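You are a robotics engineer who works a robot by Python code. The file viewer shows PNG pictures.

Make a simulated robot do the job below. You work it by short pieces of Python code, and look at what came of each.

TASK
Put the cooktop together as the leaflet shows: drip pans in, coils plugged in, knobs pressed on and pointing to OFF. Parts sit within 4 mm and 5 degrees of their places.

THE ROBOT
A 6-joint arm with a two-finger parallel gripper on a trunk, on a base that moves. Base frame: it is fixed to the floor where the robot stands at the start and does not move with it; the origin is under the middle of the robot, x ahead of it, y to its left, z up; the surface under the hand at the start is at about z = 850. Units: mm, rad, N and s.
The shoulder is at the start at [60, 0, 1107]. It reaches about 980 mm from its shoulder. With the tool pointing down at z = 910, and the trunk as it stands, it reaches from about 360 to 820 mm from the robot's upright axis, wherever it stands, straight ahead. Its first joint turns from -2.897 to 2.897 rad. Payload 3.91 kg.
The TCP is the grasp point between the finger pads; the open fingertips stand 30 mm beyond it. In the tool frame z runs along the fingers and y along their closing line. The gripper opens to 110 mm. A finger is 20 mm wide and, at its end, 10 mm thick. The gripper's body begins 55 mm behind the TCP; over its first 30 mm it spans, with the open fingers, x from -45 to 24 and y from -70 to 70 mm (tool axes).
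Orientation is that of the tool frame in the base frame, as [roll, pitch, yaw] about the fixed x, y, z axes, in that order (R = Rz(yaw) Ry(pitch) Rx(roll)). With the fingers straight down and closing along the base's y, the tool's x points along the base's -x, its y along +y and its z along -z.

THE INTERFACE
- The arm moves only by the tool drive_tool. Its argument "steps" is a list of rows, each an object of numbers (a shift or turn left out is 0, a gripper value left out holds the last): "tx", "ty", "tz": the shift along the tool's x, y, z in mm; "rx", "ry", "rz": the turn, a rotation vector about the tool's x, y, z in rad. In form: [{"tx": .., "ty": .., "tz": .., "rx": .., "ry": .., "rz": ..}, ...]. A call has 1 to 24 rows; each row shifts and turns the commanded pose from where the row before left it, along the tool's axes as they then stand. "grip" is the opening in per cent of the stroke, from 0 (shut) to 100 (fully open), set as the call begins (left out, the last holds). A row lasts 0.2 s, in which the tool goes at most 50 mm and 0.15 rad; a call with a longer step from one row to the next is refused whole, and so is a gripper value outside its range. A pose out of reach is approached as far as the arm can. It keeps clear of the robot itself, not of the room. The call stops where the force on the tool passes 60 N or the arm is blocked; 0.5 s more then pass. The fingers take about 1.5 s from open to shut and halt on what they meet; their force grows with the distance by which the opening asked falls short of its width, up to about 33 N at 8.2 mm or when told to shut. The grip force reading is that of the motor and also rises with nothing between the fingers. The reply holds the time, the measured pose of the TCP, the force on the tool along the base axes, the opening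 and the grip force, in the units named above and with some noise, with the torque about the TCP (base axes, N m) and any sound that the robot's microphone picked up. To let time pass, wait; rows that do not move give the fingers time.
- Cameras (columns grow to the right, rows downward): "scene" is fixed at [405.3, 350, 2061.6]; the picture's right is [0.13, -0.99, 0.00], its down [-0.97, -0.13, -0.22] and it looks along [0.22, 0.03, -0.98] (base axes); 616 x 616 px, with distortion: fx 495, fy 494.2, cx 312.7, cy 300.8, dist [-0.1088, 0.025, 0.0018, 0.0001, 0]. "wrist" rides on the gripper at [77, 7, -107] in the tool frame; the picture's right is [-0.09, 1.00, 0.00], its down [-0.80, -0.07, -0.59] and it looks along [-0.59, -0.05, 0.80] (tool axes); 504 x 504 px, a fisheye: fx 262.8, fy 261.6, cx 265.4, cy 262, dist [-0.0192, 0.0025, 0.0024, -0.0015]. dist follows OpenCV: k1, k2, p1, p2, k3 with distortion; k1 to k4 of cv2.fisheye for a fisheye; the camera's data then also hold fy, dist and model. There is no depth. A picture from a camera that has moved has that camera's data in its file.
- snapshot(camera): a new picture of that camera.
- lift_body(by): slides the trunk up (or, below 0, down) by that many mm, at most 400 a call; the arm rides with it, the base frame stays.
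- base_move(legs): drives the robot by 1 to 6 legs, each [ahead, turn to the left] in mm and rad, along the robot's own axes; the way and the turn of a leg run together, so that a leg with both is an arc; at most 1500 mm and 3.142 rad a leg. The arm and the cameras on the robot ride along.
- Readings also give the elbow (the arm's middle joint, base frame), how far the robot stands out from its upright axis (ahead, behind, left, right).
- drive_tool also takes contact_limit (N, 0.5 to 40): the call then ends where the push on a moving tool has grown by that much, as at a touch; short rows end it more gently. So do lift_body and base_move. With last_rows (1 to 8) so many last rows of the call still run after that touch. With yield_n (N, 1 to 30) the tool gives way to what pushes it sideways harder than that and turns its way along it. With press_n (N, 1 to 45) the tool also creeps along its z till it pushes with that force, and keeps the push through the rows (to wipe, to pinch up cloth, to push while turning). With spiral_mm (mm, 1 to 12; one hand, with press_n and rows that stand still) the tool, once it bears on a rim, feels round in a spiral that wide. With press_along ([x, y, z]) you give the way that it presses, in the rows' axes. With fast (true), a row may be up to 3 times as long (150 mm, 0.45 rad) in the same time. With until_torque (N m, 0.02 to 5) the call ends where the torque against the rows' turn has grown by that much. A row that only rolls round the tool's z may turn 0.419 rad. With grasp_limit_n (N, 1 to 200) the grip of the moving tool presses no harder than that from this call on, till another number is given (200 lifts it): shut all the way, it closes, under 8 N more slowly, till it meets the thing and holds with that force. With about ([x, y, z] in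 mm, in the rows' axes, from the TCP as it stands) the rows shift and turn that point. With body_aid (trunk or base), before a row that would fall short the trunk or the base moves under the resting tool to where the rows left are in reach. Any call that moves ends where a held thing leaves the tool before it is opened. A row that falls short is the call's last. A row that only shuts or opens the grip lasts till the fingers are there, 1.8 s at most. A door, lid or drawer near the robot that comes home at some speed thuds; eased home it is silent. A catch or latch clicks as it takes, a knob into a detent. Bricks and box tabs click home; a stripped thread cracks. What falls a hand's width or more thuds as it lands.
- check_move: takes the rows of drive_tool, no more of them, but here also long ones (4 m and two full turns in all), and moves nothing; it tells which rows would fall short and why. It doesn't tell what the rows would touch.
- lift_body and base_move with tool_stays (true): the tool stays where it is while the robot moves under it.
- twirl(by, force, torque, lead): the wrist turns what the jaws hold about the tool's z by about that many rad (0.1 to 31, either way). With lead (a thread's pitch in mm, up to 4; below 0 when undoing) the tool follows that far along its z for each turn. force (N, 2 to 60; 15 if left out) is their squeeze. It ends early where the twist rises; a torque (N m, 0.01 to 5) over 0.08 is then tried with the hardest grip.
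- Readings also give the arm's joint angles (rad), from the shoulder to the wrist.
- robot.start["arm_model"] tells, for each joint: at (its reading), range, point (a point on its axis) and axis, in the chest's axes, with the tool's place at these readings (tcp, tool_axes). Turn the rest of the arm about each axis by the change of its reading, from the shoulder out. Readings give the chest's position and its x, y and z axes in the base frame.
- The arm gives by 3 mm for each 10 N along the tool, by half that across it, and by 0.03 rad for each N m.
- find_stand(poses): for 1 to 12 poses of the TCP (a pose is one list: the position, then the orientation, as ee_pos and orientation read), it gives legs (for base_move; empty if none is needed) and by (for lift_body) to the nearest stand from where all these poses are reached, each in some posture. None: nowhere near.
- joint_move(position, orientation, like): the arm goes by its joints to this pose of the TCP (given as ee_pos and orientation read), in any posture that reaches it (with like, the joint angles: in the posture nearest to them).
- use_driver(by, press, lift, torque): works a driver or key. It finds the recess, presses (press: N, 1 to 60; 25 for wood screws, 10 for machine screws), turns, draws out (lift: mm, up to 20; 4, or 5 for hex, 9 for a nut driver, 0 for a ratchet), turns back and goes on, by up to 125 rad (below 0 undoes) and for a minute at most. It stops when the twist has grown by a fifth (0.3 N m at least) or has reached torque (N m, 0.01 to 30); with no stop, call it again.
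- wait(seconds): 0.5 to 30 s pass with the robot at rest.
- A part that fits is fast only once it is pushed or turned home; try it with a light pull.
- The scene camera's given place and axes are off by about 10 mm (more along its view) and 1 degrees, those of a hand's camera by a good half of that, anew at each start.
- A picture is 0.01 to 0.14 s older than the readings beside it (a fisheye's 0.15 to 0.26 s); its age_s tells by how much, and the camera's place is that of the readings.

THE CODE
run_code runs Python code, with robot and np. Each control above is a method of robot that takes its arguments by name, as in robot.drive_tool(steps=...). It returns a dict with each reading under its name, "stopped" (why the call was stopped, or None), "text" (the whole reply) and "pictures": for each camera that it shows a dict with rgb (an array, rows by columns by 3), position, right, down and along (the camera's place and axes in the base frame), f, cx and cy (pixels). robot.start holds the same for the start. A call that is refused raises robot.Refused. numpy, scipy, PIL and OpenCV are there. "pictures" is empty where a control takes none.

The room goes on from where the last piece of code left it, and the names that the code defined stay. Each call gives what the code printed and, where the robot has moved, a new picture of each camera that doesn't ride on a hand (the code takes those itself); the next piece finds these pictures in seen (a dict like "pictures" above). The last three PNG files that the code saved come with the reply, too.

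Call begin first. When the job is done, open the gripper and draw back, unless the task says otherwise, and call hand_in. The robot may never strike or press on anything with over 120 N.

Request:
begin()

```text
The code runs in /workdir/runs/start0.
time_s: 0.0
ee_pos: [497.6, -41.4, 1174.0]
orientation: [3.141, 0.001, -3.141]
force: [0.2, -0.8, -1.0]
moment: [-0.01, -0.01, 0.0]
finger_gap: 109.9
finger_force: 0.0
joint angles: [0.096, 0.124, 0.0, 1.876, 0.0, 1.141, -0.096]
elbow: [151.5, -5.6, 1499.1]
trunk travel left (down, up): [-532.0, 78.0]
robot x, y, heading: [2.5, 1.7, 0.004]
stands out: [542.0, 260.0, 263.0, 263.0]
chest position: [-1.2, -0.7, 1107.4]
chest axes: [[1.0, 0.0, -0.0001], [0.0, 1.0, 0.0], [0.0001, 0.0, 1.0]]
at 0 s; pictures: scene
```

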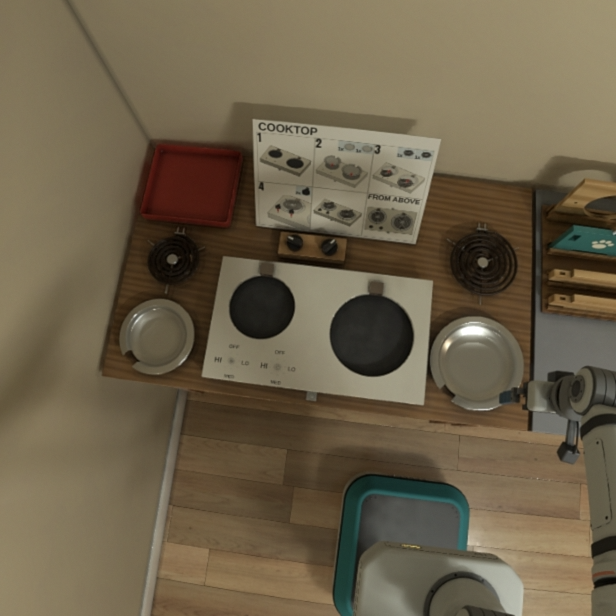

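```python
import cv2, json
from PIL import Image
print(robot.start.keys())
print(robot.start['arm_model'])
s=robot.snapshot(camera='scene')
w=robot.snapshot(camera='wrist')
print({k:v for k,v in s['pictures']['scene'].items() if k!='rgb'})
print({k:v for k,v in w['pictures']['wrist'].items() if k!='rgb'})
print({k:v for k,v in w.items() if k!='pictures'})
im=s['pictures']['scene']['rgb']
Image.fromarray(im[100:260,235:455]).resize((1320,960),Image.LANCZOS).save('a.png')
Image.fromarray(im[200:440,100:540]).resize((1320,720),Image.LANCZOS).save('b.png')
Image.fromarray(w['pictures']['wrist']['rgb']).resize((1008,1008),Image.LANCZOS).save('c.png')
```

```text
dict_keys(['stopped', 'text', 'time_s', 'ee_pos', 'orientation', 'force', 'moment', 'finger_gap', 'finger_force', 'joint angles', 'elbow', 'trunk travel left (down, up)', 'robot x, y, heading', 'stands out', 'chest position', 'chest axes', 'pictures', 'arm_model'])
{'at': [0.09599, 0.12392, 0.0, 1.87623, 0.0, 1.14162, -0.09599], 'range': [[-2.86234, 2.86234], [-1.46608, 2.05949], [0.0, 0.0], [0.03491, 2.56563], [-2.86234, 2.86234], [-2.00713, 2.00713], [-3.00197, 3.00197]], 'point': [[59.9, 0.0, -159.8], [59.9, 0.0, 0.2], [74.7, -1.4, 119.2], [146.4, -8.4, 392.4], [269.2, -20.2, 377.5], [497.0, -42.1, 272.8], [497.0, -42.1, 202.8]], 'axis': [[0.0001, 0.0, -1.0], [0.0958, 0.9954, 0.0], [0.0, 0.0, 0.0], [0.0958, 0.9954, 0.0], [0.9051, -0.0871, -0.4162], [0.0958, 0.9954, 0.0], [0.0, 0.0, -1.0]], 'slides': [False, False, False, False, False, False, False], 'tcp': [497.0, -42.1, 67.8], 'tool_axes': [[-1.0, 0.0, 0.0], [0.0, 1.0, 0.0], [0.0, 0.0, -1.0]]}
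{'position': array([ 405.3,  350. , 2061.6]), 'right': array([ 0.1342, -0.991 ,  0.    ]), 'down': array([-0.9673, -0.131 , -0.2172]), 'along': array([ 0.2153,  0.0291, -0.9761]), 'f': 495.0, 'cx': 312.7, 'cy': 300.8, 'fy': 494.2, 'dist': array([-1.088e-01,  2.500e-02,  1.800e-03,  1.000e-04,  0.000e+00]), 'model': 'radial', 'age_s': 0.049}
{'position': array([ 418.4,  -35.2, 1281.9]), 'right': array([ 8.800e-02,  9.961e-01, -9.000e-04]), 'down': array([ 0.8013, -0.0702,  0.5941]), 'along': array([ 0.5917, -0.053 , -0.8043]), 'f': 262.8, 'cx': 265.4, 'cy': 262.0, 'fy': 261.6, 'dist': array([-0.0192,  0.0025,  0.0024, -0.0015]), 'model': 'fisheye', 'age_s': 0.209}
{'stopped': None, 'text': 'taken', 'taken': ''}
at 0 s; pictures: a.png, b.png, c.png
```

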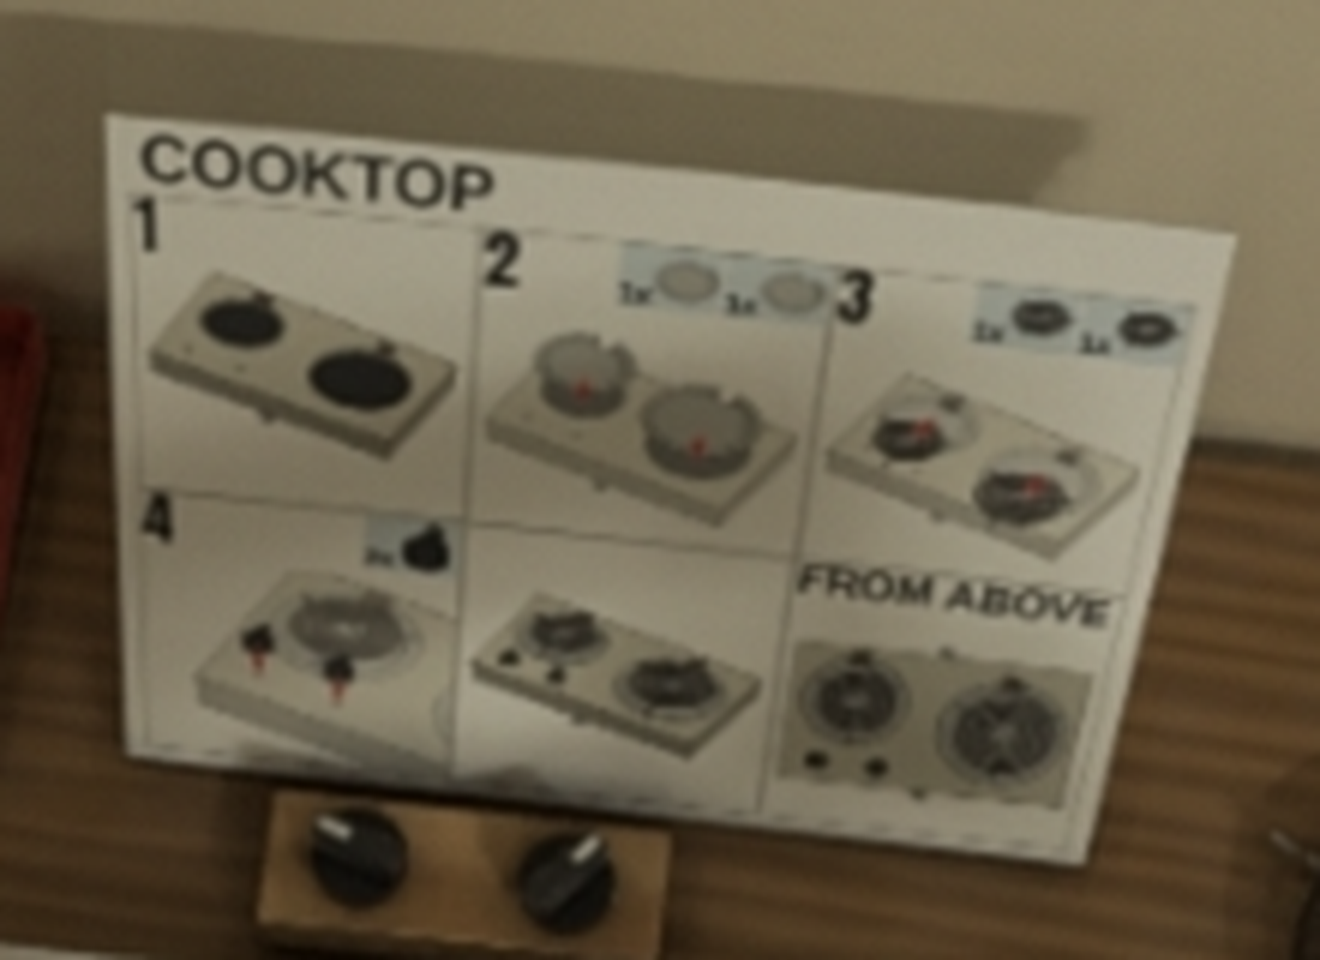

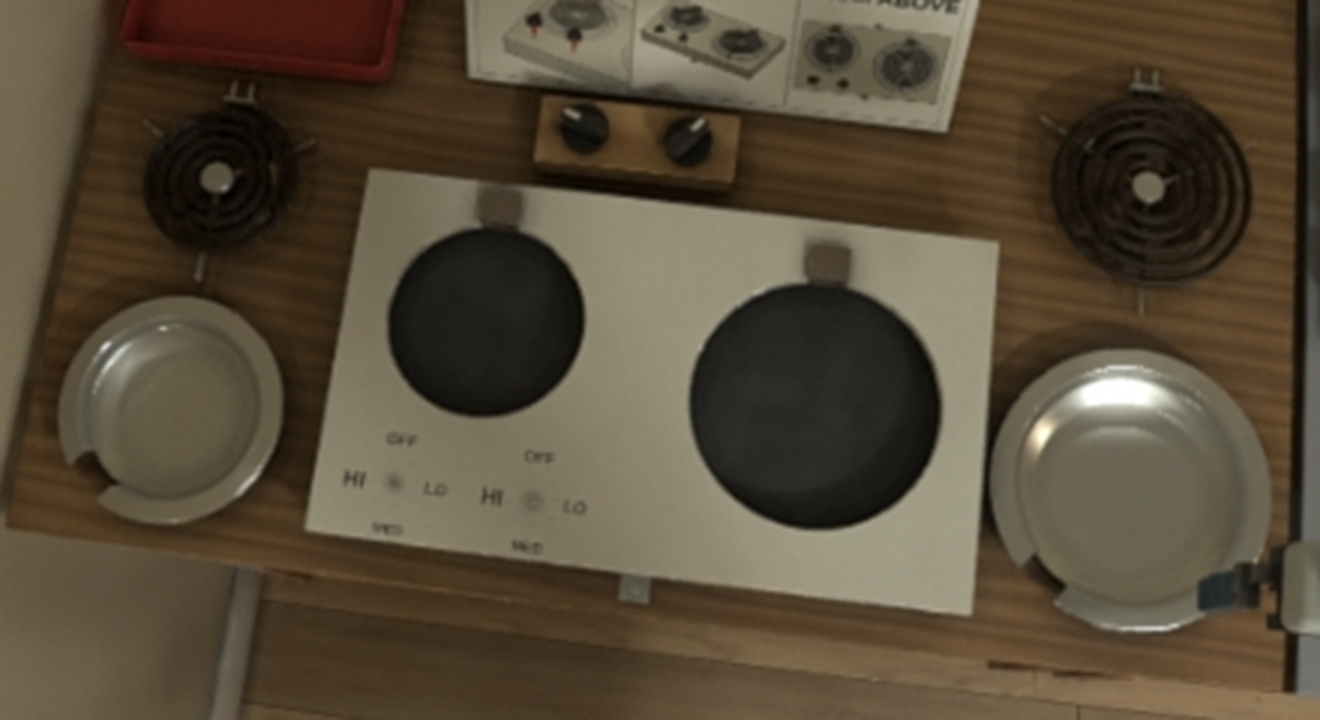

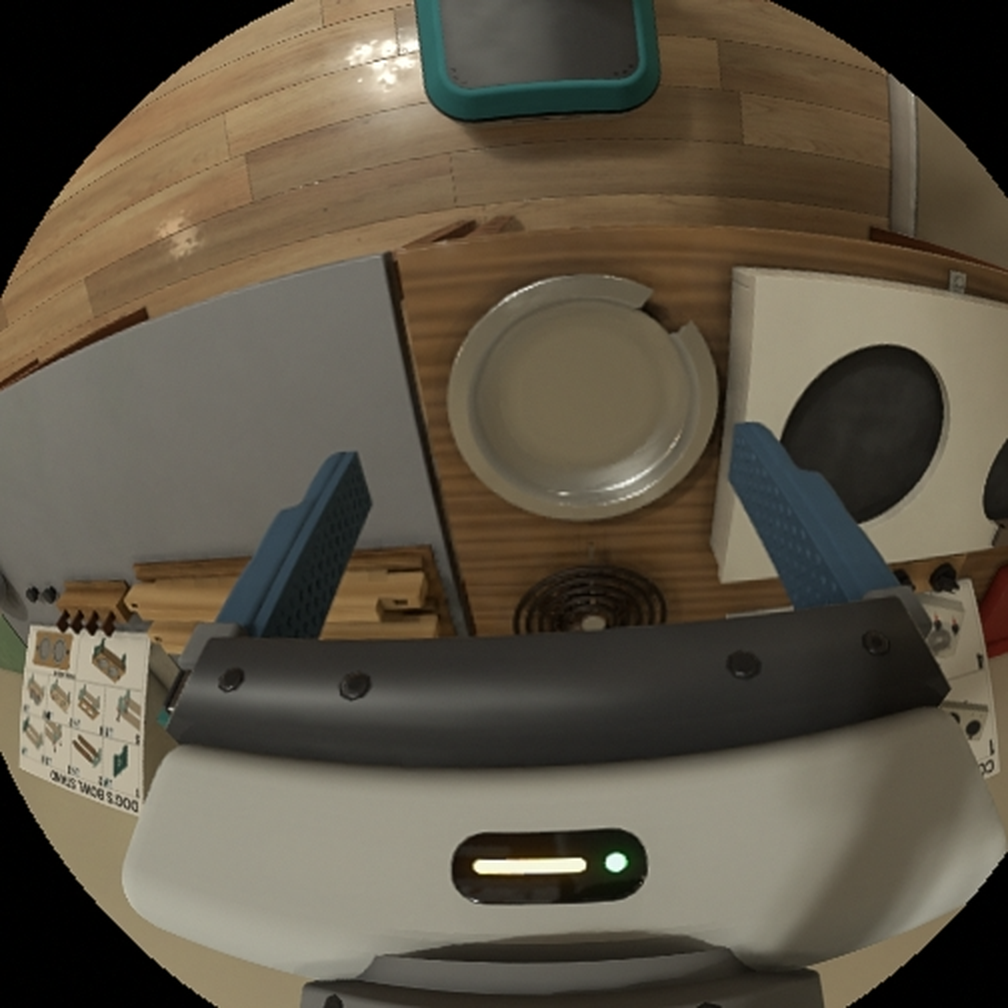

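```python
from scipy.spatial.transform import Rotation as Rot
np.set_printoptions(precision=2,suppress=True,linewidth=160)
def Kof(p): return np.array([[p['f'],0,p['cx']],[0,p['fy'],p['cy']],[0,0,1.]])
def Rc(p): return np.stack([p['right'],p['down'],p['along']],1)
def rays(p,uv):
    uv=np.array(uv,float).reshape(-1,1,2)
    if p['model']=='fisheye':
        xd=(uv[:,0,0]-p['cx'])/p['f']; yd=(uv[:,0,1]-p['cy'])/p['fy']
        td=np.hypot(xd,yd); t=td.copy(); k=p['dist']
        for _ in range(20):
            t=td/(1+k[0]*t**2+k[1]*t**4+k[2]*t**6+k[3]*t**8)
        s=np.sin(t)/np.maximum(td,1e-9)
        d=np.stack([xd*s,yd*s,np.cos(t)],1)
    else:
        n=cv2.undistortPoints(uv,Kof(p),np.array(p['dist'])).reshape(-1,2)
        d=np.c_[n,np.ones(len(n))]
    d=d@Rc(p).T
    return d/np.linalg.norm(d,axis=1,keepdims=True)
def onz(p,uv,z):
    d=rays(p,uv); o=np.array(p['position'])
    return o+d*((z-o[2])/d[:,2])[:,None]
def proj(p,P):
    P=np.array(P,float).reshape(-1,3)
    c=(P-p['position'])@np.linalg.inv(Rc(p)).T
    k=p['dist']
    if p['model']=='fisheye':
        r=np.hypot(c[:,0],c[:,1]); t=np.arctan2(r,c[:,2])
        td=t*(1+k[0]*t**2+k[1]*t**4+k[2]*t**6+k[3]*t**8)
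        s=td/np.maximum(r,1e-9)
        return np.stack([c[:,0]*s*p['f']+p['cx'],c[:,1]*s*p['fy']+p['cy']],1)
    x=c[:,0]/c[:,2];y=c[:,1]/c[:,2];r2=x*x+y*y
    a=1+k[0]*r2+k[1]*r2**2+k[4]*r2**3
    xd=x*a+2*k[2]*x*y+k[3]*(r2+2*x*x); yd=y*a+k[2]*(r2+2*y*y)+2*k[3]*x*y
    return np.stack([xd*p['f']+p['cx'],yd*p['fy']+p['cy']],1)
S0=s['pictures']['scene']; W0=w['pictures']['wrist']
for n,uv,z in [('bigpan',(477,362),870),('smallpan',(157,336),870),('bigcoil',(483,262),865),('smallcoil',(172,259),865),('bigwell',(371.5,335),890),('smallwell',(262,307),890),('knob1',(294,242),890),('knob2',(329,247),890),('sh1',(231,360),890),('sh2',(277,367),890),('c1',(223,256),890),('c2',(433,280),890),('c3',(424,404),890),('c4',(202,377),890),('tableFL',(103,375),850),('tableFR',(529,430),850),('tableBL',(150,140),850),('wallfloor',(186,400),0),('wallfloor',(152,610),0),('leafBL',(256,226),850),('leafBR',(416,244),850)]:
    print(n,onz(S0,[uv],z)[0])
print(robot.start['text'])
```

```text
bigpan [570.73 -30.75 870.  ]
smallpan [529.22 752.42 870.  ]
bigcoil [828.82 -32.06 865.  ]
smallcoil [729.68 755.94 865.  ]
bigwell [599.45 234.27 890.  ]
smallwell [632.01 504.5  890.  ]
knob1 [806.75 451.41 890.  ]
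knob2 [805.39 363.16 890.  ]
sh1 [495.06 557.62 890.  ]
sh2 [493.65 446.9  890.  ]
c1 [747.17 621.37 890.  ]
c2 [755.77  98.2  890.  ]
c3 [453.48  93.84 890.  ]
c4 [445.81 619.25 890.  ]
tableFL [416.32 875.85 850.  ]
tableFR [ 424.26 -178.26  850.  ]
tableBL [1066.53  895.45  850.  ]
wallfloor [373.94 873.37   0.  ]
wallfloor [-454.31  868.95    0.  ]
leafBL [851.09 559.49 850.  ]
leafBR [858.24 141.18 850.  ]
time_s: 0.0
ee_pos: [497.6, -41.4, 1174.0]
orientation: [3.141, 0.001, -3.141]
force: [0.2, -0.8, -1.0]
moment: [-0.01, -0.01, 0.0]
finger_gap: 109.9
finger_force: 0.0
joint angles: [0.096, 0.124, 0.0, 1.876, 0.0, 1.141, -0.096]
elbow: [151.5, -5.6, 1499.1]
trunk travel left (down, up): [-532.0, 78.0]
robot x, y, heading: [2.5, 1.7, 0.004]
stands out: [542.0, 260.0, 263.0, 263.0]
chest position: [-1.2, -0.7, 1107.4]
chest axes: [[1.0, 0.0, -0.0001], [0.0, 1.0, 0.0], [0.0001, 0.0, 1.0]]
at 0 s; pictures: none, as the robot has not moved
```

```python
RD=np.diag([-1.,1,-1])
def Rz(a): return Rot.from_euler('z',a).as_matrix()
def Ry(a): return Rot.from_euler('y',a).as_matrix()
def Rx(a): return Rot.from_euler('x',a).as_matrix()
D=np.pi/180
LAST=dict(robot.start)
def upd(r):
    global LAST
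    LAST=r; return r
def pose(r=None):
    r=r or LAST
    return np.array(r['ee_pos'],float), Rot.from_euler('xyz',r['orientation']).as_matrix()
def rows_to(p0,R0,p1,R1,step=35,rstep=0.12):
    rv=Rot.from_matrix(R0.T@R1).as_rotvec()
    n=int(max(1,np.ceil(np.linalg.norm(p1-p0)/step),np.ceil(np.linalg.norm(rv)/rstep)))
    rows=[];R=R0
    for i in range(n):
        t=R.T@(p1-p0)/n
        rows.append(dict(tx=float(t[0]),ty=float(t[1]),tz=float(t[2]),rx=float(rv[0]/n),ry=float(rv[1]/n),rz=float(rv[2]/n)))
        R=R@Rot.from_rotvec(rv/n).as_matrix()
    return rows
def brief(r=None,tag=''):
    r=r or LAST
    p,R=pose(r)
    e=Rot.from_matrix(R@RD.T).as_euler('xyz')/D
    print(tag,'p',p,'rpy',e,'F',r['force'],'M',r['moment'],'gap',r['finger_gap'],'ff',r['finger_force'],'stop',r['stopped'])
def goto(p1,R1=None,step=35,rstep=0.12,quiet=False,**kw):
    p0,R0=pose()
    if R1 is None: R1=R0
    rows=rows_to(p0,R0,np.array(p1,float),R1,step,rstep)
    while rows:
        r=upd(robot.drive_tool(steps=rows[:24],**kw)); rows=rows[24:]
        if r['stopped']: break
    if not quiet or r['stopped']: brief(r)
    return r
def chk(p1,R1):
    p0,R0=pose()
    r=robot.check_move(steps=rows_to(p0,R0,np.array(p1,float),R1,200,0.5))
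    print(r['text']); return r
PICS={}
def snap(name,cam='wrist',save=None,scale=2,rot=True):
    p=robot.snapshot(camera=cam)['pictures'][cam]
    p['tcp']=pose(); PICS[name]=p
    if save:
        im=Image.fromarray(p['rgb']); im=im.resize((im.width*scale,im.height*scale),Image.LANCZOS); im.save(save)
    return p
r=goto([390,-20,1190],RD)
print(r['text'])
r=upd(robot.base_move(legs=[[0,np.pi/2],[330,0],[0,-np.pi/2]]))
print(r['text'])
```

```text
p [ 388.2  -20.6 1190.6] rpy [ 0.03 -0.17  0.03] F [-0.2, -0.1, 0.4] M [0.0, 0.02, 0.03] gap 109.9 ff 0.0 stop None
time_s: 1.3
ee_pos: [388.2, -20.6, 1190.6]
orientation: [3.141, 0.003, -3.141]
force: [-0.2, -0.1, 0.4]
moment: [0.0, 0.02, 0.03]
finger_gap: 109.9
finger_force: 0.0
joint angles: [0.061, -0.159, 0.0, 2.138, 0.0, 1.161, -0.061]
elbow: [31.8, 4.5, 1508.4]
joints allow a turn about the tool's z of: [2.967, -2.793]
trunk travel left (down, up): [-532.0, 78.0]
robot x, y, heading: [2.6, 1.7, 0.004]
stands out: [434.0, 260.0, 263.0, 263.0]
chest position: [-0.9, -0.7, 1107.4]
chest axes: [[1.0, 0.0, -0.0003], [0.0, 1.0, 0.0], [0.0003, 0.0, 1.0]]
time_s: 12.1
ee_pos: [389.0, 333.7, 1190.9]
orientation: [3.141, 0.0, -3.121]
force: [-0.2, -0.3, -0.2]
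moment: [0.03, 0.04, 0.0]
finger_gap: 109.9
finger_force: 0.1
joint angles: [0.063, -0.159, 0.0, 2.136, 0.0, 1.162, -0.063]
elbow: [31.2, 348.8, 1512.1]
trunk travel left (down, up): [-532.0, 78.0]
robot x, y, heading: [2.3, 346.1, 0.022]
stands out: [434.0, 260.0, 263.0, 263.0]
chest position: [0.4, 347.6, 1106.5]
chest axes: [[0.9998, 0.0193, -0.0003], [-0.0193, 0.9998, -0.0001], [0.0003, 0.0001, 1.0]]
at 12 s; pictures: scene
```

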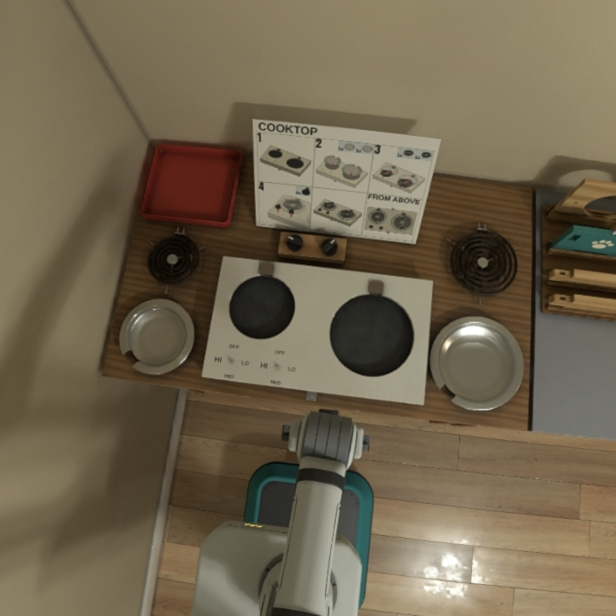

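```python
S1=seen['scene']
r=upd(robot.base_move(legs=[[0,-0.02],[90,0]])); print(r['text'])
# camera view of leaflet: tilt the hand 
R1=Ry(-35*D)@RD
print(R1)
r=goto([720,350,1080],R1)
p=snap('leaf1')
Image.fromarray(p['rgb'][::-1,::-1]).resize((1260,1260),Image.LANCZOS).save('a.png')
```

```text
time_s: 13.9
ee_pos: [480.3, 322.6, 1190.7]
orientation: [3.141, 0.0, 3.134]
force: [-0.8, 1.4, 0.3]
moment: [0.01, 0.02, 0.0]
finger_gap: 109.9
finger_force: 0.0
joint angles: [0.063, -0.159, 0.0, 2.136, 0.0, 1.162, -0.063]
elbow: [126.9, 345.3, 1509.6]
trunk travel left (down, up): [-532.0, 78.0]
robot x, y, heading: [96.8, 344.0, -0.008]
stands out: [434.0, 260.0, 263.0, 263.0]
chest position: [91.3, 345.7, 1105.5]
chest axes: [[1.0, -0.0063, -0.0005], [0.0063, 1.0, 0.0], [0.0005, 0.0, 1.0]]
[[-0.82  0.    0.57]
 [ 0.    1.    0.  ]
 [-0.57  0.   -0.82]]
 p [ 719.6  350.7 1079.5] rpy [ -0.03 -35.01   0.26] F [0.2, 0.1, 0.3] M [0.02, -0.01, 0.01] gap 109.9 ff 0.1 stop None
at 16 s; pictures: scene, a.png
```

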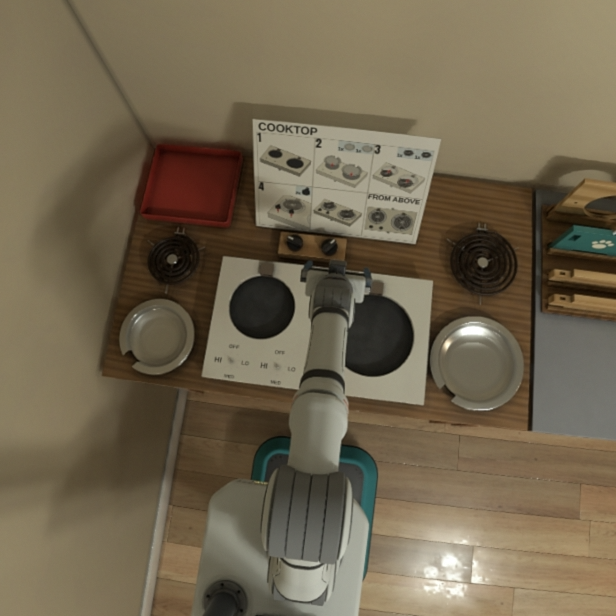

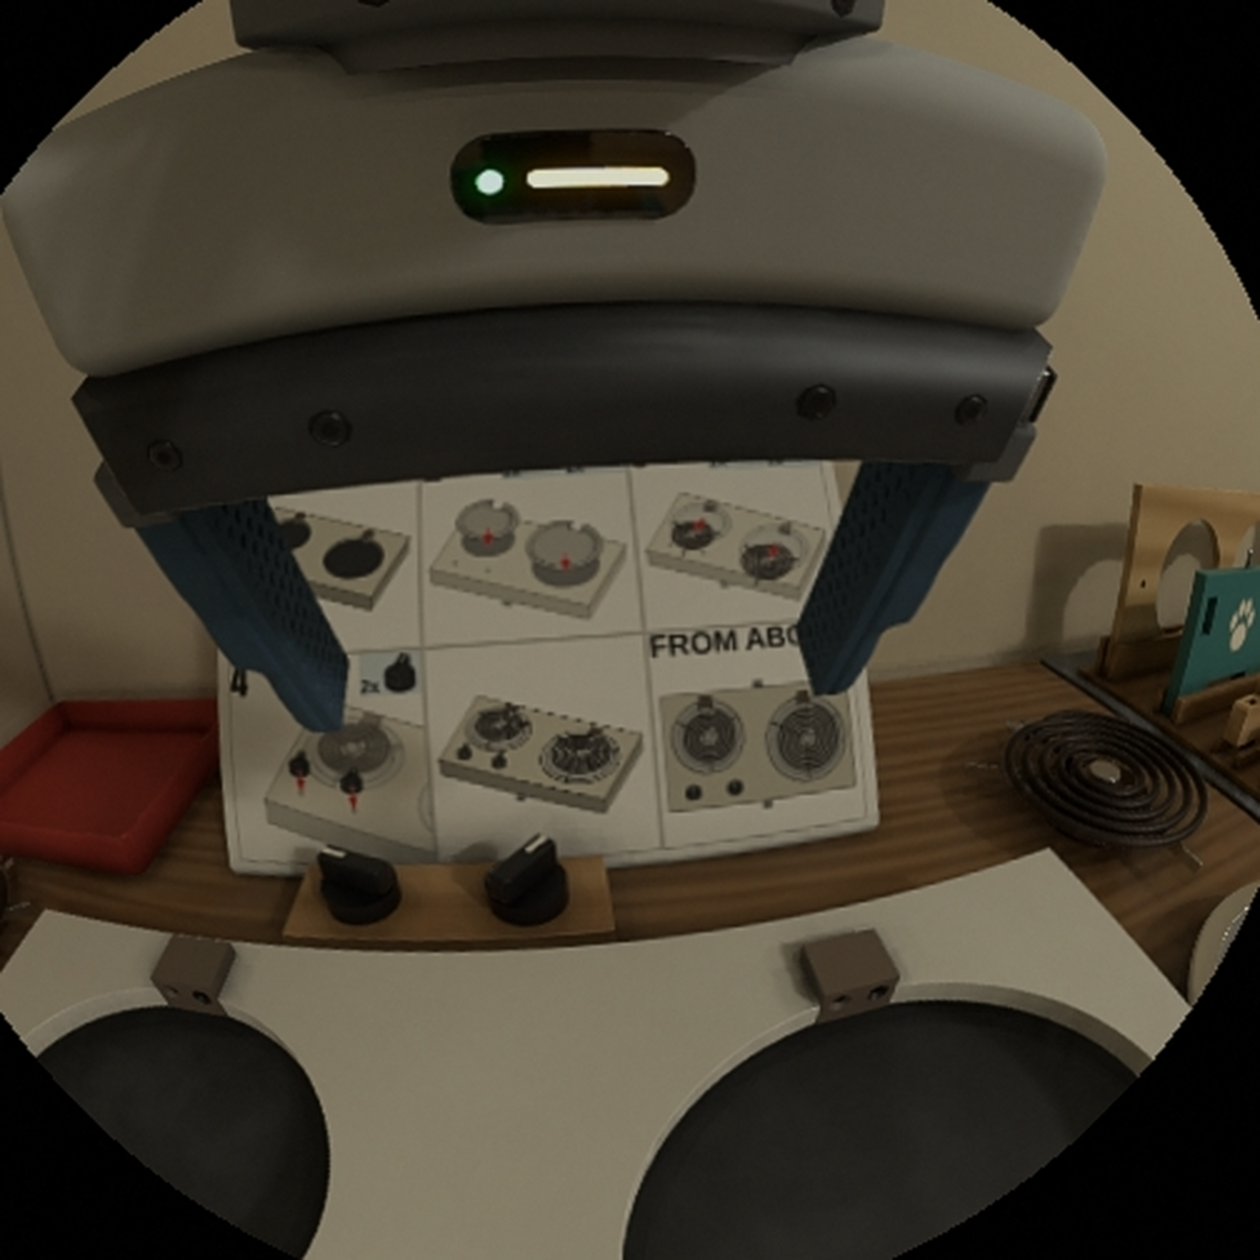

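```python
for z in (1000,1040,1080,1120):
    P=onz(S0,[(253,119),(441,139)],z); print(P,np.linalg.norm(P[0]-P[1]))
def pin(p,look,fov=60,size=900,up=(0,0,1.)):
    "virtual pinhole view from picture p toward the world point look"
    a=np.array(look,float)-p['position']; a/=np.linalg.norm(a)
    rt=np.cross(a,up); rt/=np.linalg.norm(rt); dn=np.cross(a,rt)
    f=size/2/np.tan(fov*D/2)
    u,v=np.meshgrid(np.arange(size)-size/2+.5,np.arange(size)-size/2+.5)
    d=a*f+u[...,None]*rt+v[...,None]*dn
    uv=proj(p,p['position']+d.reshape(-1,3)).astype(np.float32).reshape(size,size,2)
    return cv2.remap(p['rgb'],uv[...,0],uv[...,1],cv2.INTER_CUBIC)
def ortho(p,c,z,half=130,res=4,grid=None,gain=1.0):
    "top view: up = +x, left = +y"
    n=int(2*half*res)
    u,v=np.meshgrid(np.arange(n),np.arange(n))
    P=np.stack([c[0]+half-v/res,c[1]+half-u/res,np.full(u.shape,z)],-1)
    uv=proj(p,P.reshape(-1,3)).astype(np.float32).reshape(n,n,2)
    im=cv2.remap(p['rgb'],uv[...,0],uv[...,1],cv2.INTER_CUBIC)
    if gain!=1: im=(255*(im/255.)**(1/gain)).astype(np.uint8)
    im=np.ascontiguousarray(im)
    if grid:
        for x in np.arange(np.ceil((c[0]-half)/grid)*grid,c[0]+half,grid):
            vv=int(round((c[0]+half-x)*res)); cv2.line(im,(0,vv),(12,vv),(0,255,255),1); cv2.putText(im,'%d'%x,(14,vv+4),0,0.4,(0,255,255),1)
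            for y in np.arange(np.ceil((c[1]-half)/grid)*grid,c[1]+half,grid):
                uu=int(round((c[1]+half-y)*res)); cv2.circle(im,(uu,vv),1,(0,255,255),-1)
        for y in np.arange(np.ceil((c[1]-half)/grid)*grid,c[1]+half,grid):
            uu=int(round((c[1]+half-y)*res)); cv2.line(im,(uu,0),(uu,12),(0,255,255),1); cv2.putText(im,'%d'%y,(uu-12,24),0,0.4,(0,255,255),1)
    return im
def sv(im,n): Image.fromarray(im).save(n)
```

```text
[[1071.36  587.17 1000.  ]
 [1080.14  127.68 1000.  ]] 459.57184855907127
[[1046.26  578.24 1040.  ]
 [1054.71  136.06 1040.  ]] 442.25565230590354
[[1021.17  569.3  1080.  ]
 [1029.28  144.44 1080.  ]] 424.9394560527359
[[ 996.07  560.36 1120.  ]
 [1003.85  152.81 1120.  ]] 407.6232597995682
at 16 s; pictures: none, as the robot has not moved
```

```python
R1=Ry(-50*D)@RD
goto([880,290,1060],R1)
p=snap('leaf2')
sv(pin(p,[965,285,1005],fov=75,size=1200),'a.png')
goto([820,230,990],R1)
p=snap('leaf3')
sv(pin(p,[895,215,905],fov=50,size=900),'b.png')
goto([820,470,1000],R1)
p=snap('leaf4')
sv(pin(p,[880,440,900],fov=75,size=1100),'c.png')
```

```text
p [ 879.5  288.1 1059.6] rpy [ -0.21 -49.9    0.03] F [-0.5, 0.3, -1.3] M [-0.01, 0.0, -0.03] gap 109.9 ff 0.0 stop None
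 p [820.2 231.7 989.5] rpy [ -0.32 -50.02   0.26] F [-0.2, 1.3, -0.9] M [-0.01, -0.02, 0.02] gap 109.9 ff 0.1 stop None
 p [820.1 309.2 995.5] rpy [  1.24 -49.96  -0.61] F [0.9, 0.8, -0.6] M [-0.01, -0.02, -0.04] gap 109.9 ff 0.1 stop None
at 20 s; pictures: scene, a.png, b.png, c.png
```

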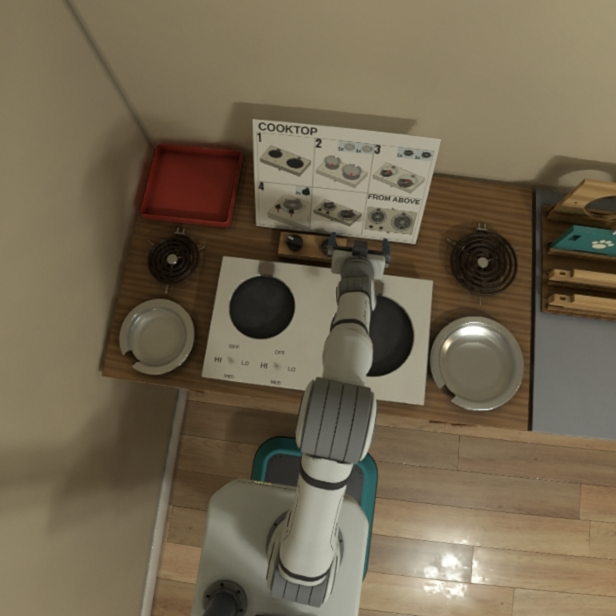

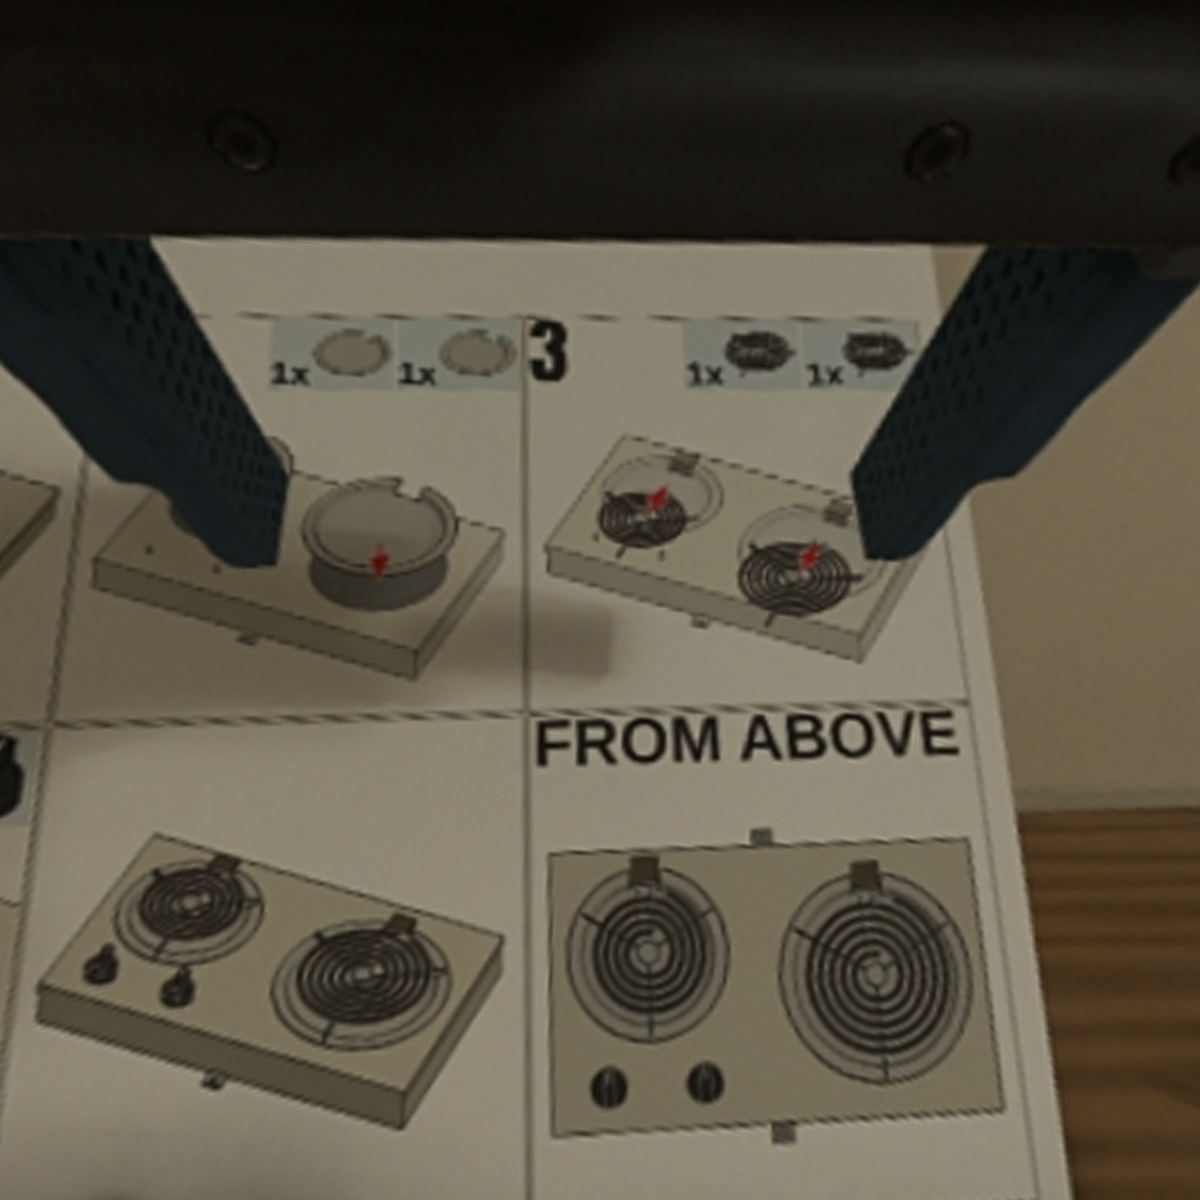

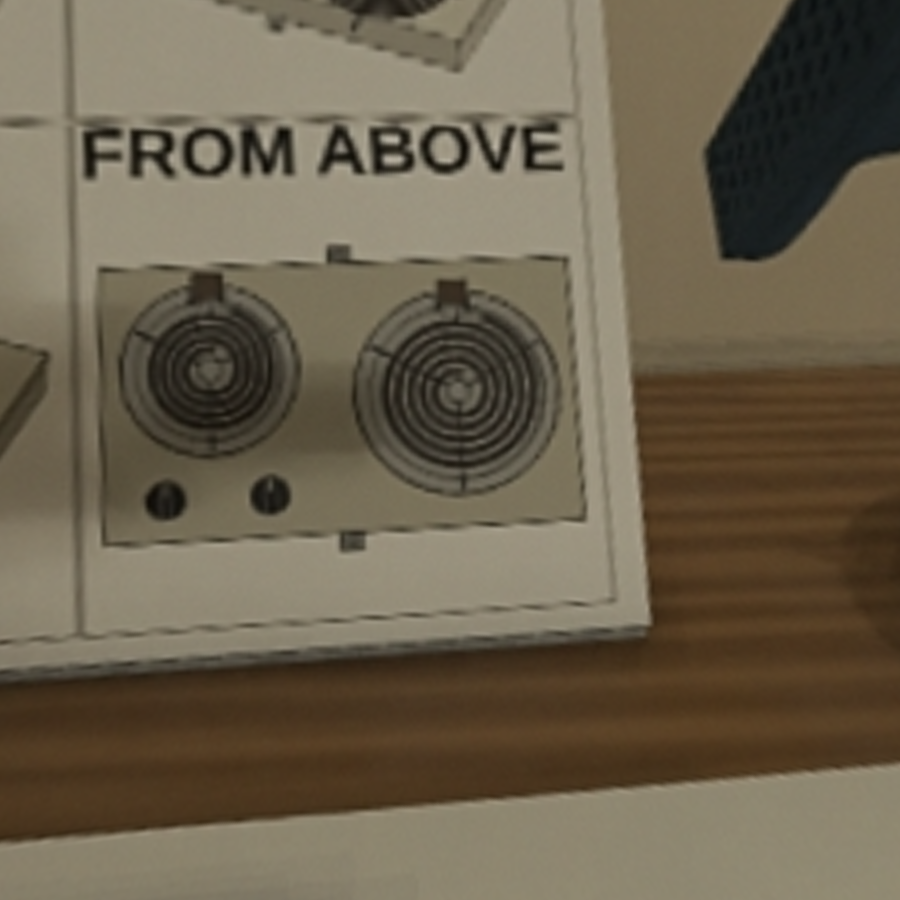

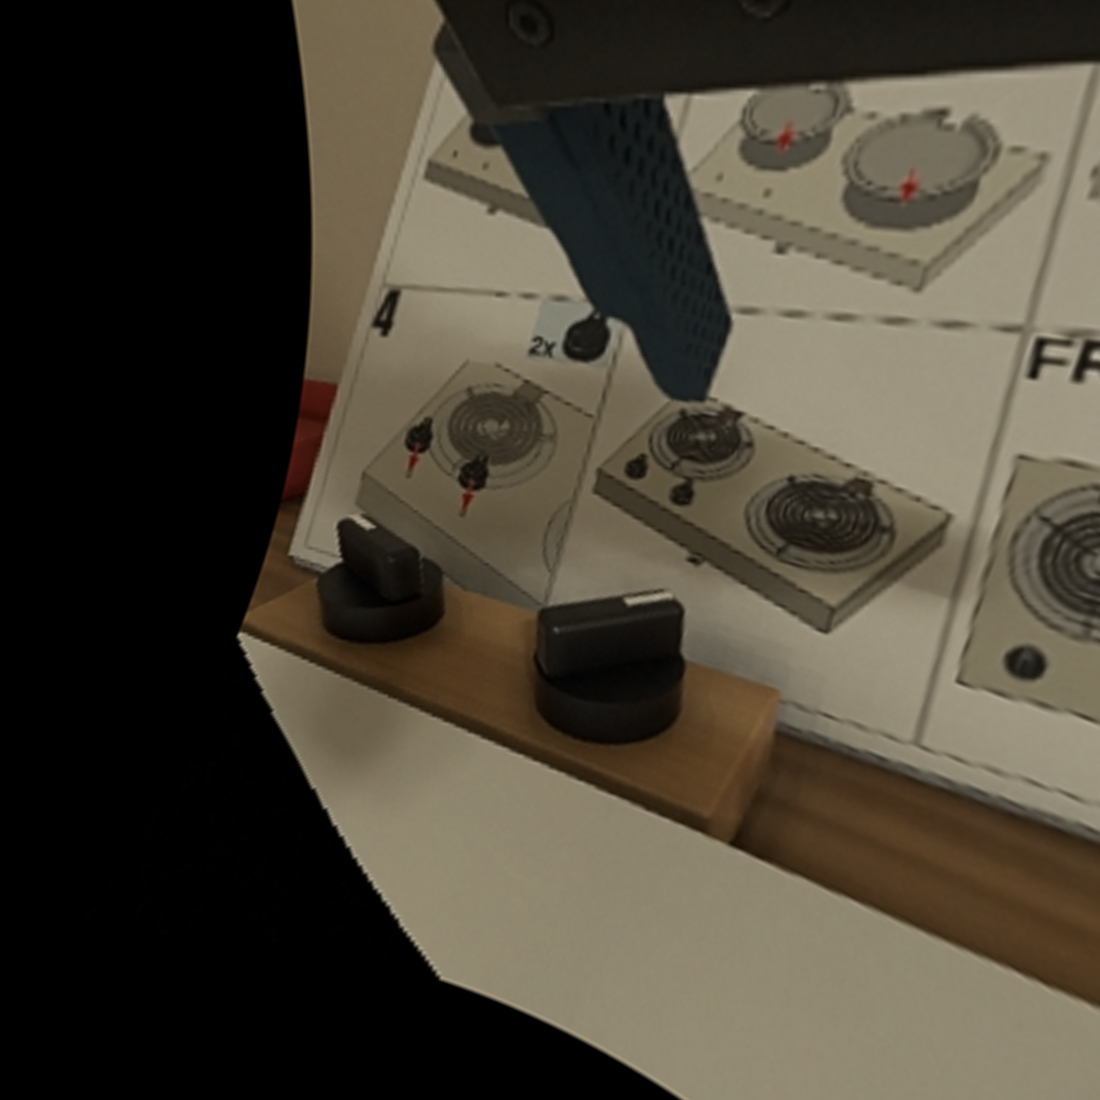

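```python
print(LAST['text'])
def goto(p1,R1=None,step=35,rstep=0.12,quiet=False,**kw):
    p0,R0=pose()
    if R1 is None: R1=R0
    rows=rows_to(p0,R0,np.array(p1,float),R1,step,rstep)
    while rows:
        r=upd(robot.drive_tool(steps=rows[:24],**kw)); rows=rows[24:]
        ex=extra(r)
        if ex: print('  >>',ex)
        if r['stopped'] or 'short' in ex: break
    if not quiet or r['stopped']: brief(r)
    return r
STD=('time_s','ee_pos','orientation','force:','moment','finger_','joint angles','elbow','trunk travel','robot x','stands out','chest','joints allow')
def extra(r): return ' | '.join(l for l in r['text'].split('\n') if not l.startswith(STD))
chk(np.array([720,300,1080.]),RD)
```

```text
time_s: 19.8
ee_pos: [820.1, 309.2, 995.5]
orientation: [3.12, 0.872, 3.131]
force: [0.9, 0.8, -0.6]
moment: [-0.01, -0.02, -0.04]
finger_gap: 109.9
finger_force: 0.1
joint angles: [0.068, 0.635, 0.0, 1.887, 2.871, 0.258, -2.92]
elbow: [417.7, 325.5, 1405.3]
out of reach, approached as far as the arm can: row 3 (row 3: joint 4 at its end (1 is at the shoulder); short by 24.0 mm and 0.017 rad)
joints allow a turn about the tool's z of: [5.934, 0.0]
trunk travel left (down, up): [-532.0, 78.0]
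robot x, y, heading: [96.7, 344.0, -0.008]
stands out: [759.0, 260.0, 263.0, 263.0]
chest position: [91.0, 344.7, 1106.1]
chest axes: [[1.0, -0.0062, -0.0002], [0.0062, 1.0, -0.0003], [0.0002, 0.0003, 1.0]]
would fall short: row 1, 2 (row 1: the arm can't take that pose from this posture; short by 47.0 mm and 0.314 rad; another posture of the arm reaches the last pose; with body_aid the robot looks for a place from which the rows are in reach)
at 20 s; pictures: scene
```

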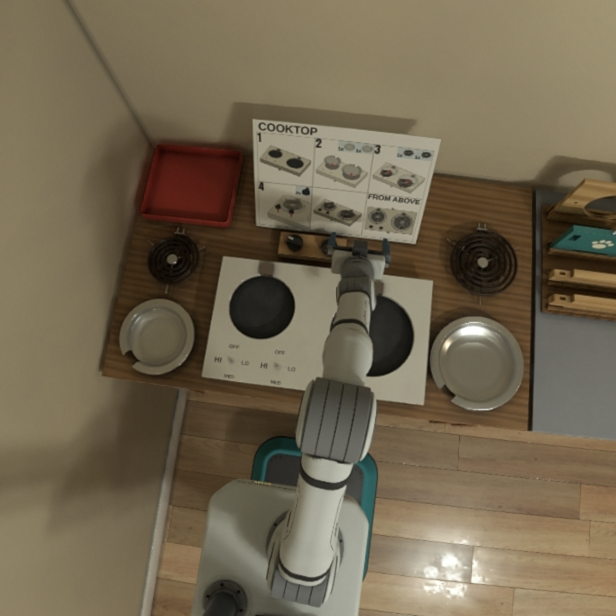

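```python
goto([810,220,1020],Ry(-50*D)@RD); print(LAST['joint angles'])
goto([740,220,1080],Ry(-25*D)@RD); print(LAST['joint angles'])
goto([640,230,1050],RD); print(LAST['joint angles'])
p=snap('bigwell1',save='a.png')
```

```text
p [ 808.8  221.2 1019.2] rpy [ -0.32 -50.08   0.21] F [0.4, 0.0, 0.6] M [0.02, 0.03, 0.0] gap 109.9 ff 0.1 stop None
[0.236, 0.597, 0.0, 1.869, 2.353, 0.26, -2.529]
 p [ 741.9  219.9 1079.3] rpy [  0.03 -24.98   0.15] F [0.3, -0.4, 0.3] M [0.02, -0.01, 0.01] gap 109.9 ff 0.0 stop None
[0.237, 0.426, 0.0, 1.782, 0.208, 0.52, -0.405]
 p [ 641.5  227.4 1051.7] rpy [-0.03  0.23  0.38] F [1.0, -0.3, 0.5] M [0.01, 0.01, 0.01] gap 109.9 ff 0.1 stop None
[0.227, 0.403, 0.0, 1.847, -0.002, 0.895, -0.237]
at 24 s; pictures: scene, a.png
```

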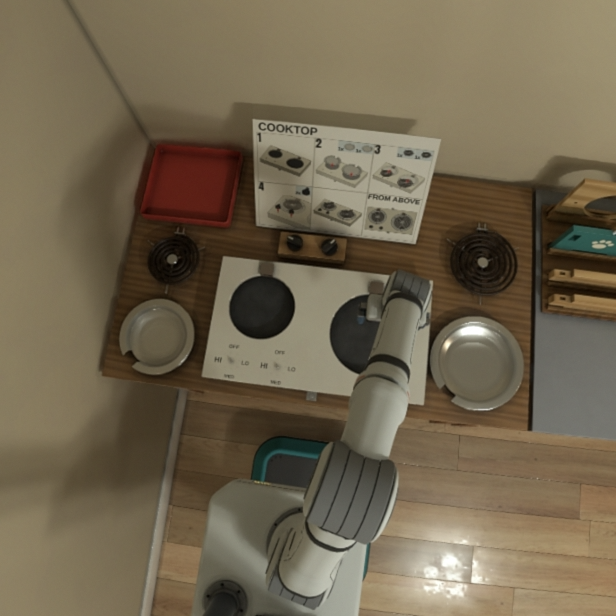

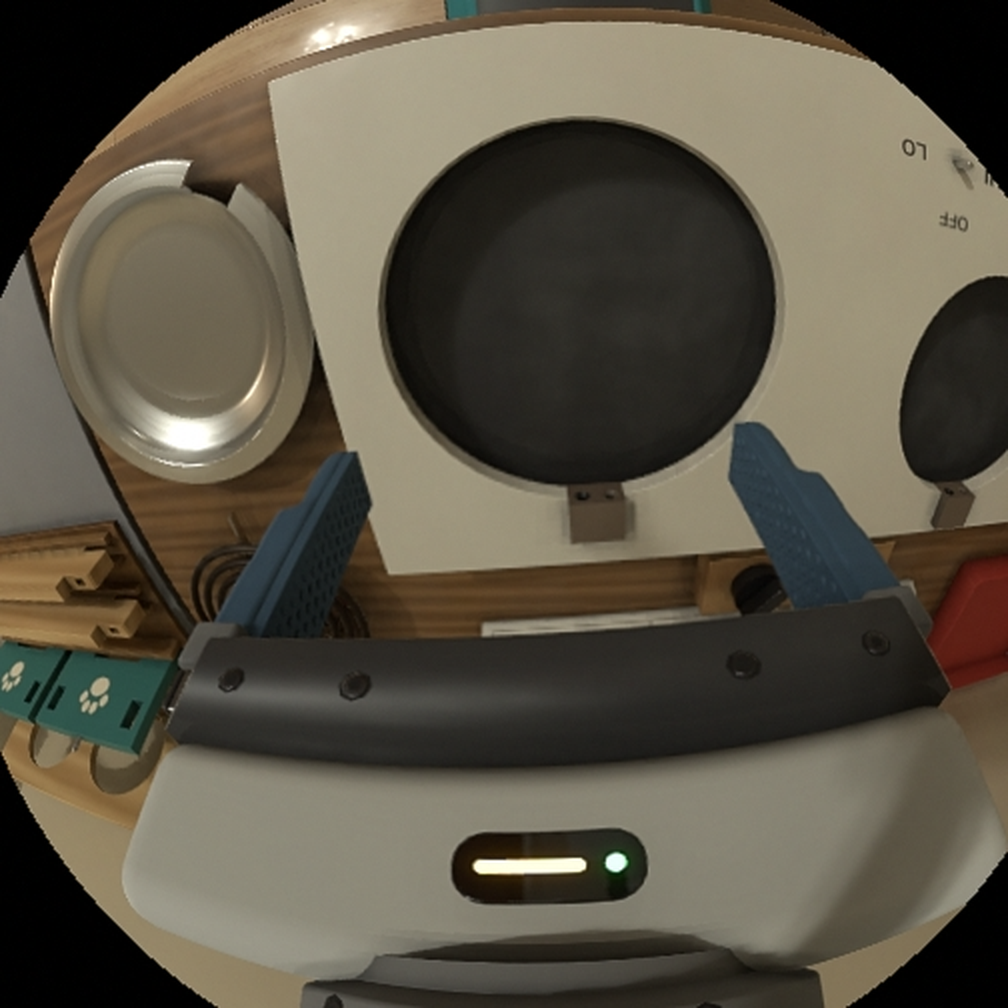

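```python
def Rt(psi=0,pitch=0,roll=0):
    "psi about base z; pitch<0 tips the fingers forward (away from the camera), about tool y"
    return Rz(psi*D)@Ry(pitch*D)@Rx(roll*D)@RD
views=[([650,235,990],0,0,0),([620,290,1020],45,0,0),([600,330,1030],90,0,0),([560,360,1030],135,0,0),([580,520,1020],90,10,0),([560,500,1000],40,0,0),
       ([660,500,990],0,0,0),([600,380,1100],0,15,0),([560,480,990],0,15,0),([600,440,1020],-45,0,0),([600,400,1040],-90,0,0),([570,200,1020],-90,10,0),([560,200,1040],-135,0,0),([620,230,1010],-45,0,15),([620,300,1040],0,0,-15)]
for i,(P,a,b,c) in enumerate(views):
    goto(P,Rt(a,b,c),quiet=True); upd(robot.wait(seconds=0.5))
    snap('cal%d'%i); brief(tag=str(i))
ims=[cv2.resize(PICS['cal%d'%i]['rgb'],(336,336),interpolation=cv2.INTER_AREA) for i in range(15)]+[np.zeros((336,336,3),np.uint8)]
sv(np.vstack([np.hstack(ims[j*4:j*4+4]) for j in range(4)]),'a.png')
```

```text
0 p [647.5 237.  989.3] rpy [ 0.09 -0.11 -0.26] F [-0.4, -0.9, 0.2] M [-0.02, 0.02, 0.03] gap 109.9 ff 0.1 stop None
1 p [ 622.6  290.  1021.4] rpy [-0.15  0.17 44.61] F [0.0, 0.9, -0.3] M [-0.02, 0.04, 0.02] gap 109.9 ff 0.0 stop None
2 p [ 597.8  329.5 1028.3] rpy [ 0.03 -0.11 90.16] F [-0.7, 0.4, 0.0] M [0.0, 0.06, 0.0] gap 109.9 ff 0.0 stop None
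3 p [ 560.4  359.8 1029.9] rpy [  0.15   0.   134.91] F [-0.5, -0.2, -0.3] M [0.0, 0.0, -0.02] gap 109.9 ff 0.0 stop None
4 p [ 579.2  520.4 1020.8] rpy [-0.09  9.85 89.99] F [-0.2, -0.5, 0.0] M [0.01, 0.03, -0.01] gap 109.9 ff 0.1 stop None
5 p [559.6 499.1 999.9] rpy [-0.03  0.06 40.14] F [-0.2, 0.2, 0.5] M [-0.03, 0.0, -0.01] gap 109.9 ff 0.1 stop None
6 p [659.9 500.3 991. ] rpy [0.03 0.   0.15] F [0.1, -0.3, 0.1] M [-0.03, -0.02, -0.01] gap 109.9 ff 0.1 stop None
7 p [ 601.2  379.4 1099.3] rpy [ 0.09 14.78  0.09] F [-0.2, -0.9, -0.4] M [0.02, 0.02, 0.03] gap 109.9 ff 0.0 stop None
8 p [558.4 479.4 989.4] rpy [ 0.09 14.78  0.09] F [-0.5, 0.1, -0.9] M [0.04, -0.01, -0.01] gap 109.9 ff 0.1 stop None
9 p [ 600.2  442.7 1020.9] rpy [ -0.15   0.23 -44.84] F [-0.9, 0.5, -0.6] M [-0.04, -0.03, 0.01] gap 109.9 ff 0.0 stop None
10 p [ 600.2  399.8 1038.1] rpy [ -0.32  -0.06 -90.22] F [0.8, -0.7, -0.4] M [-0.02, 0.05, 0.01] gap 109.9 ff 0.1 stop None
11 p [ 570.5  199.6 1020.5] rpy [  0.26   9.97 -90.1 ] F [0.2, 1.2, -0.1] M [0.02, 0.0, -0.01] gap 109.9 ff 0.0 stop None
12 p [ 559.7  198.7 1041.4] rpy [  -0.09    0.11 -134.74] F [0.6, -0.6, -0.4] M [0.01, 0.0, 0.0] gap 109.9 ff 0.1 stop None
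13 p [ 620.5  231.  1007.7] rpy [ 15.16   0.   -44.95] F [0.0, 0.1, -1.0] M [0.03, -0.03, -0.02] gap 109.9 ff 0.1 stop None
14 p [ 620.4  298.6 1040.4] rpy [-15.1    0.    -0.38] F [0.1, 0.1, 0.8] M [0.02, 0.01, 0.01] gap 109.9 ff 0.0 stop None
at 58 s; pictures: scene, a.png
```

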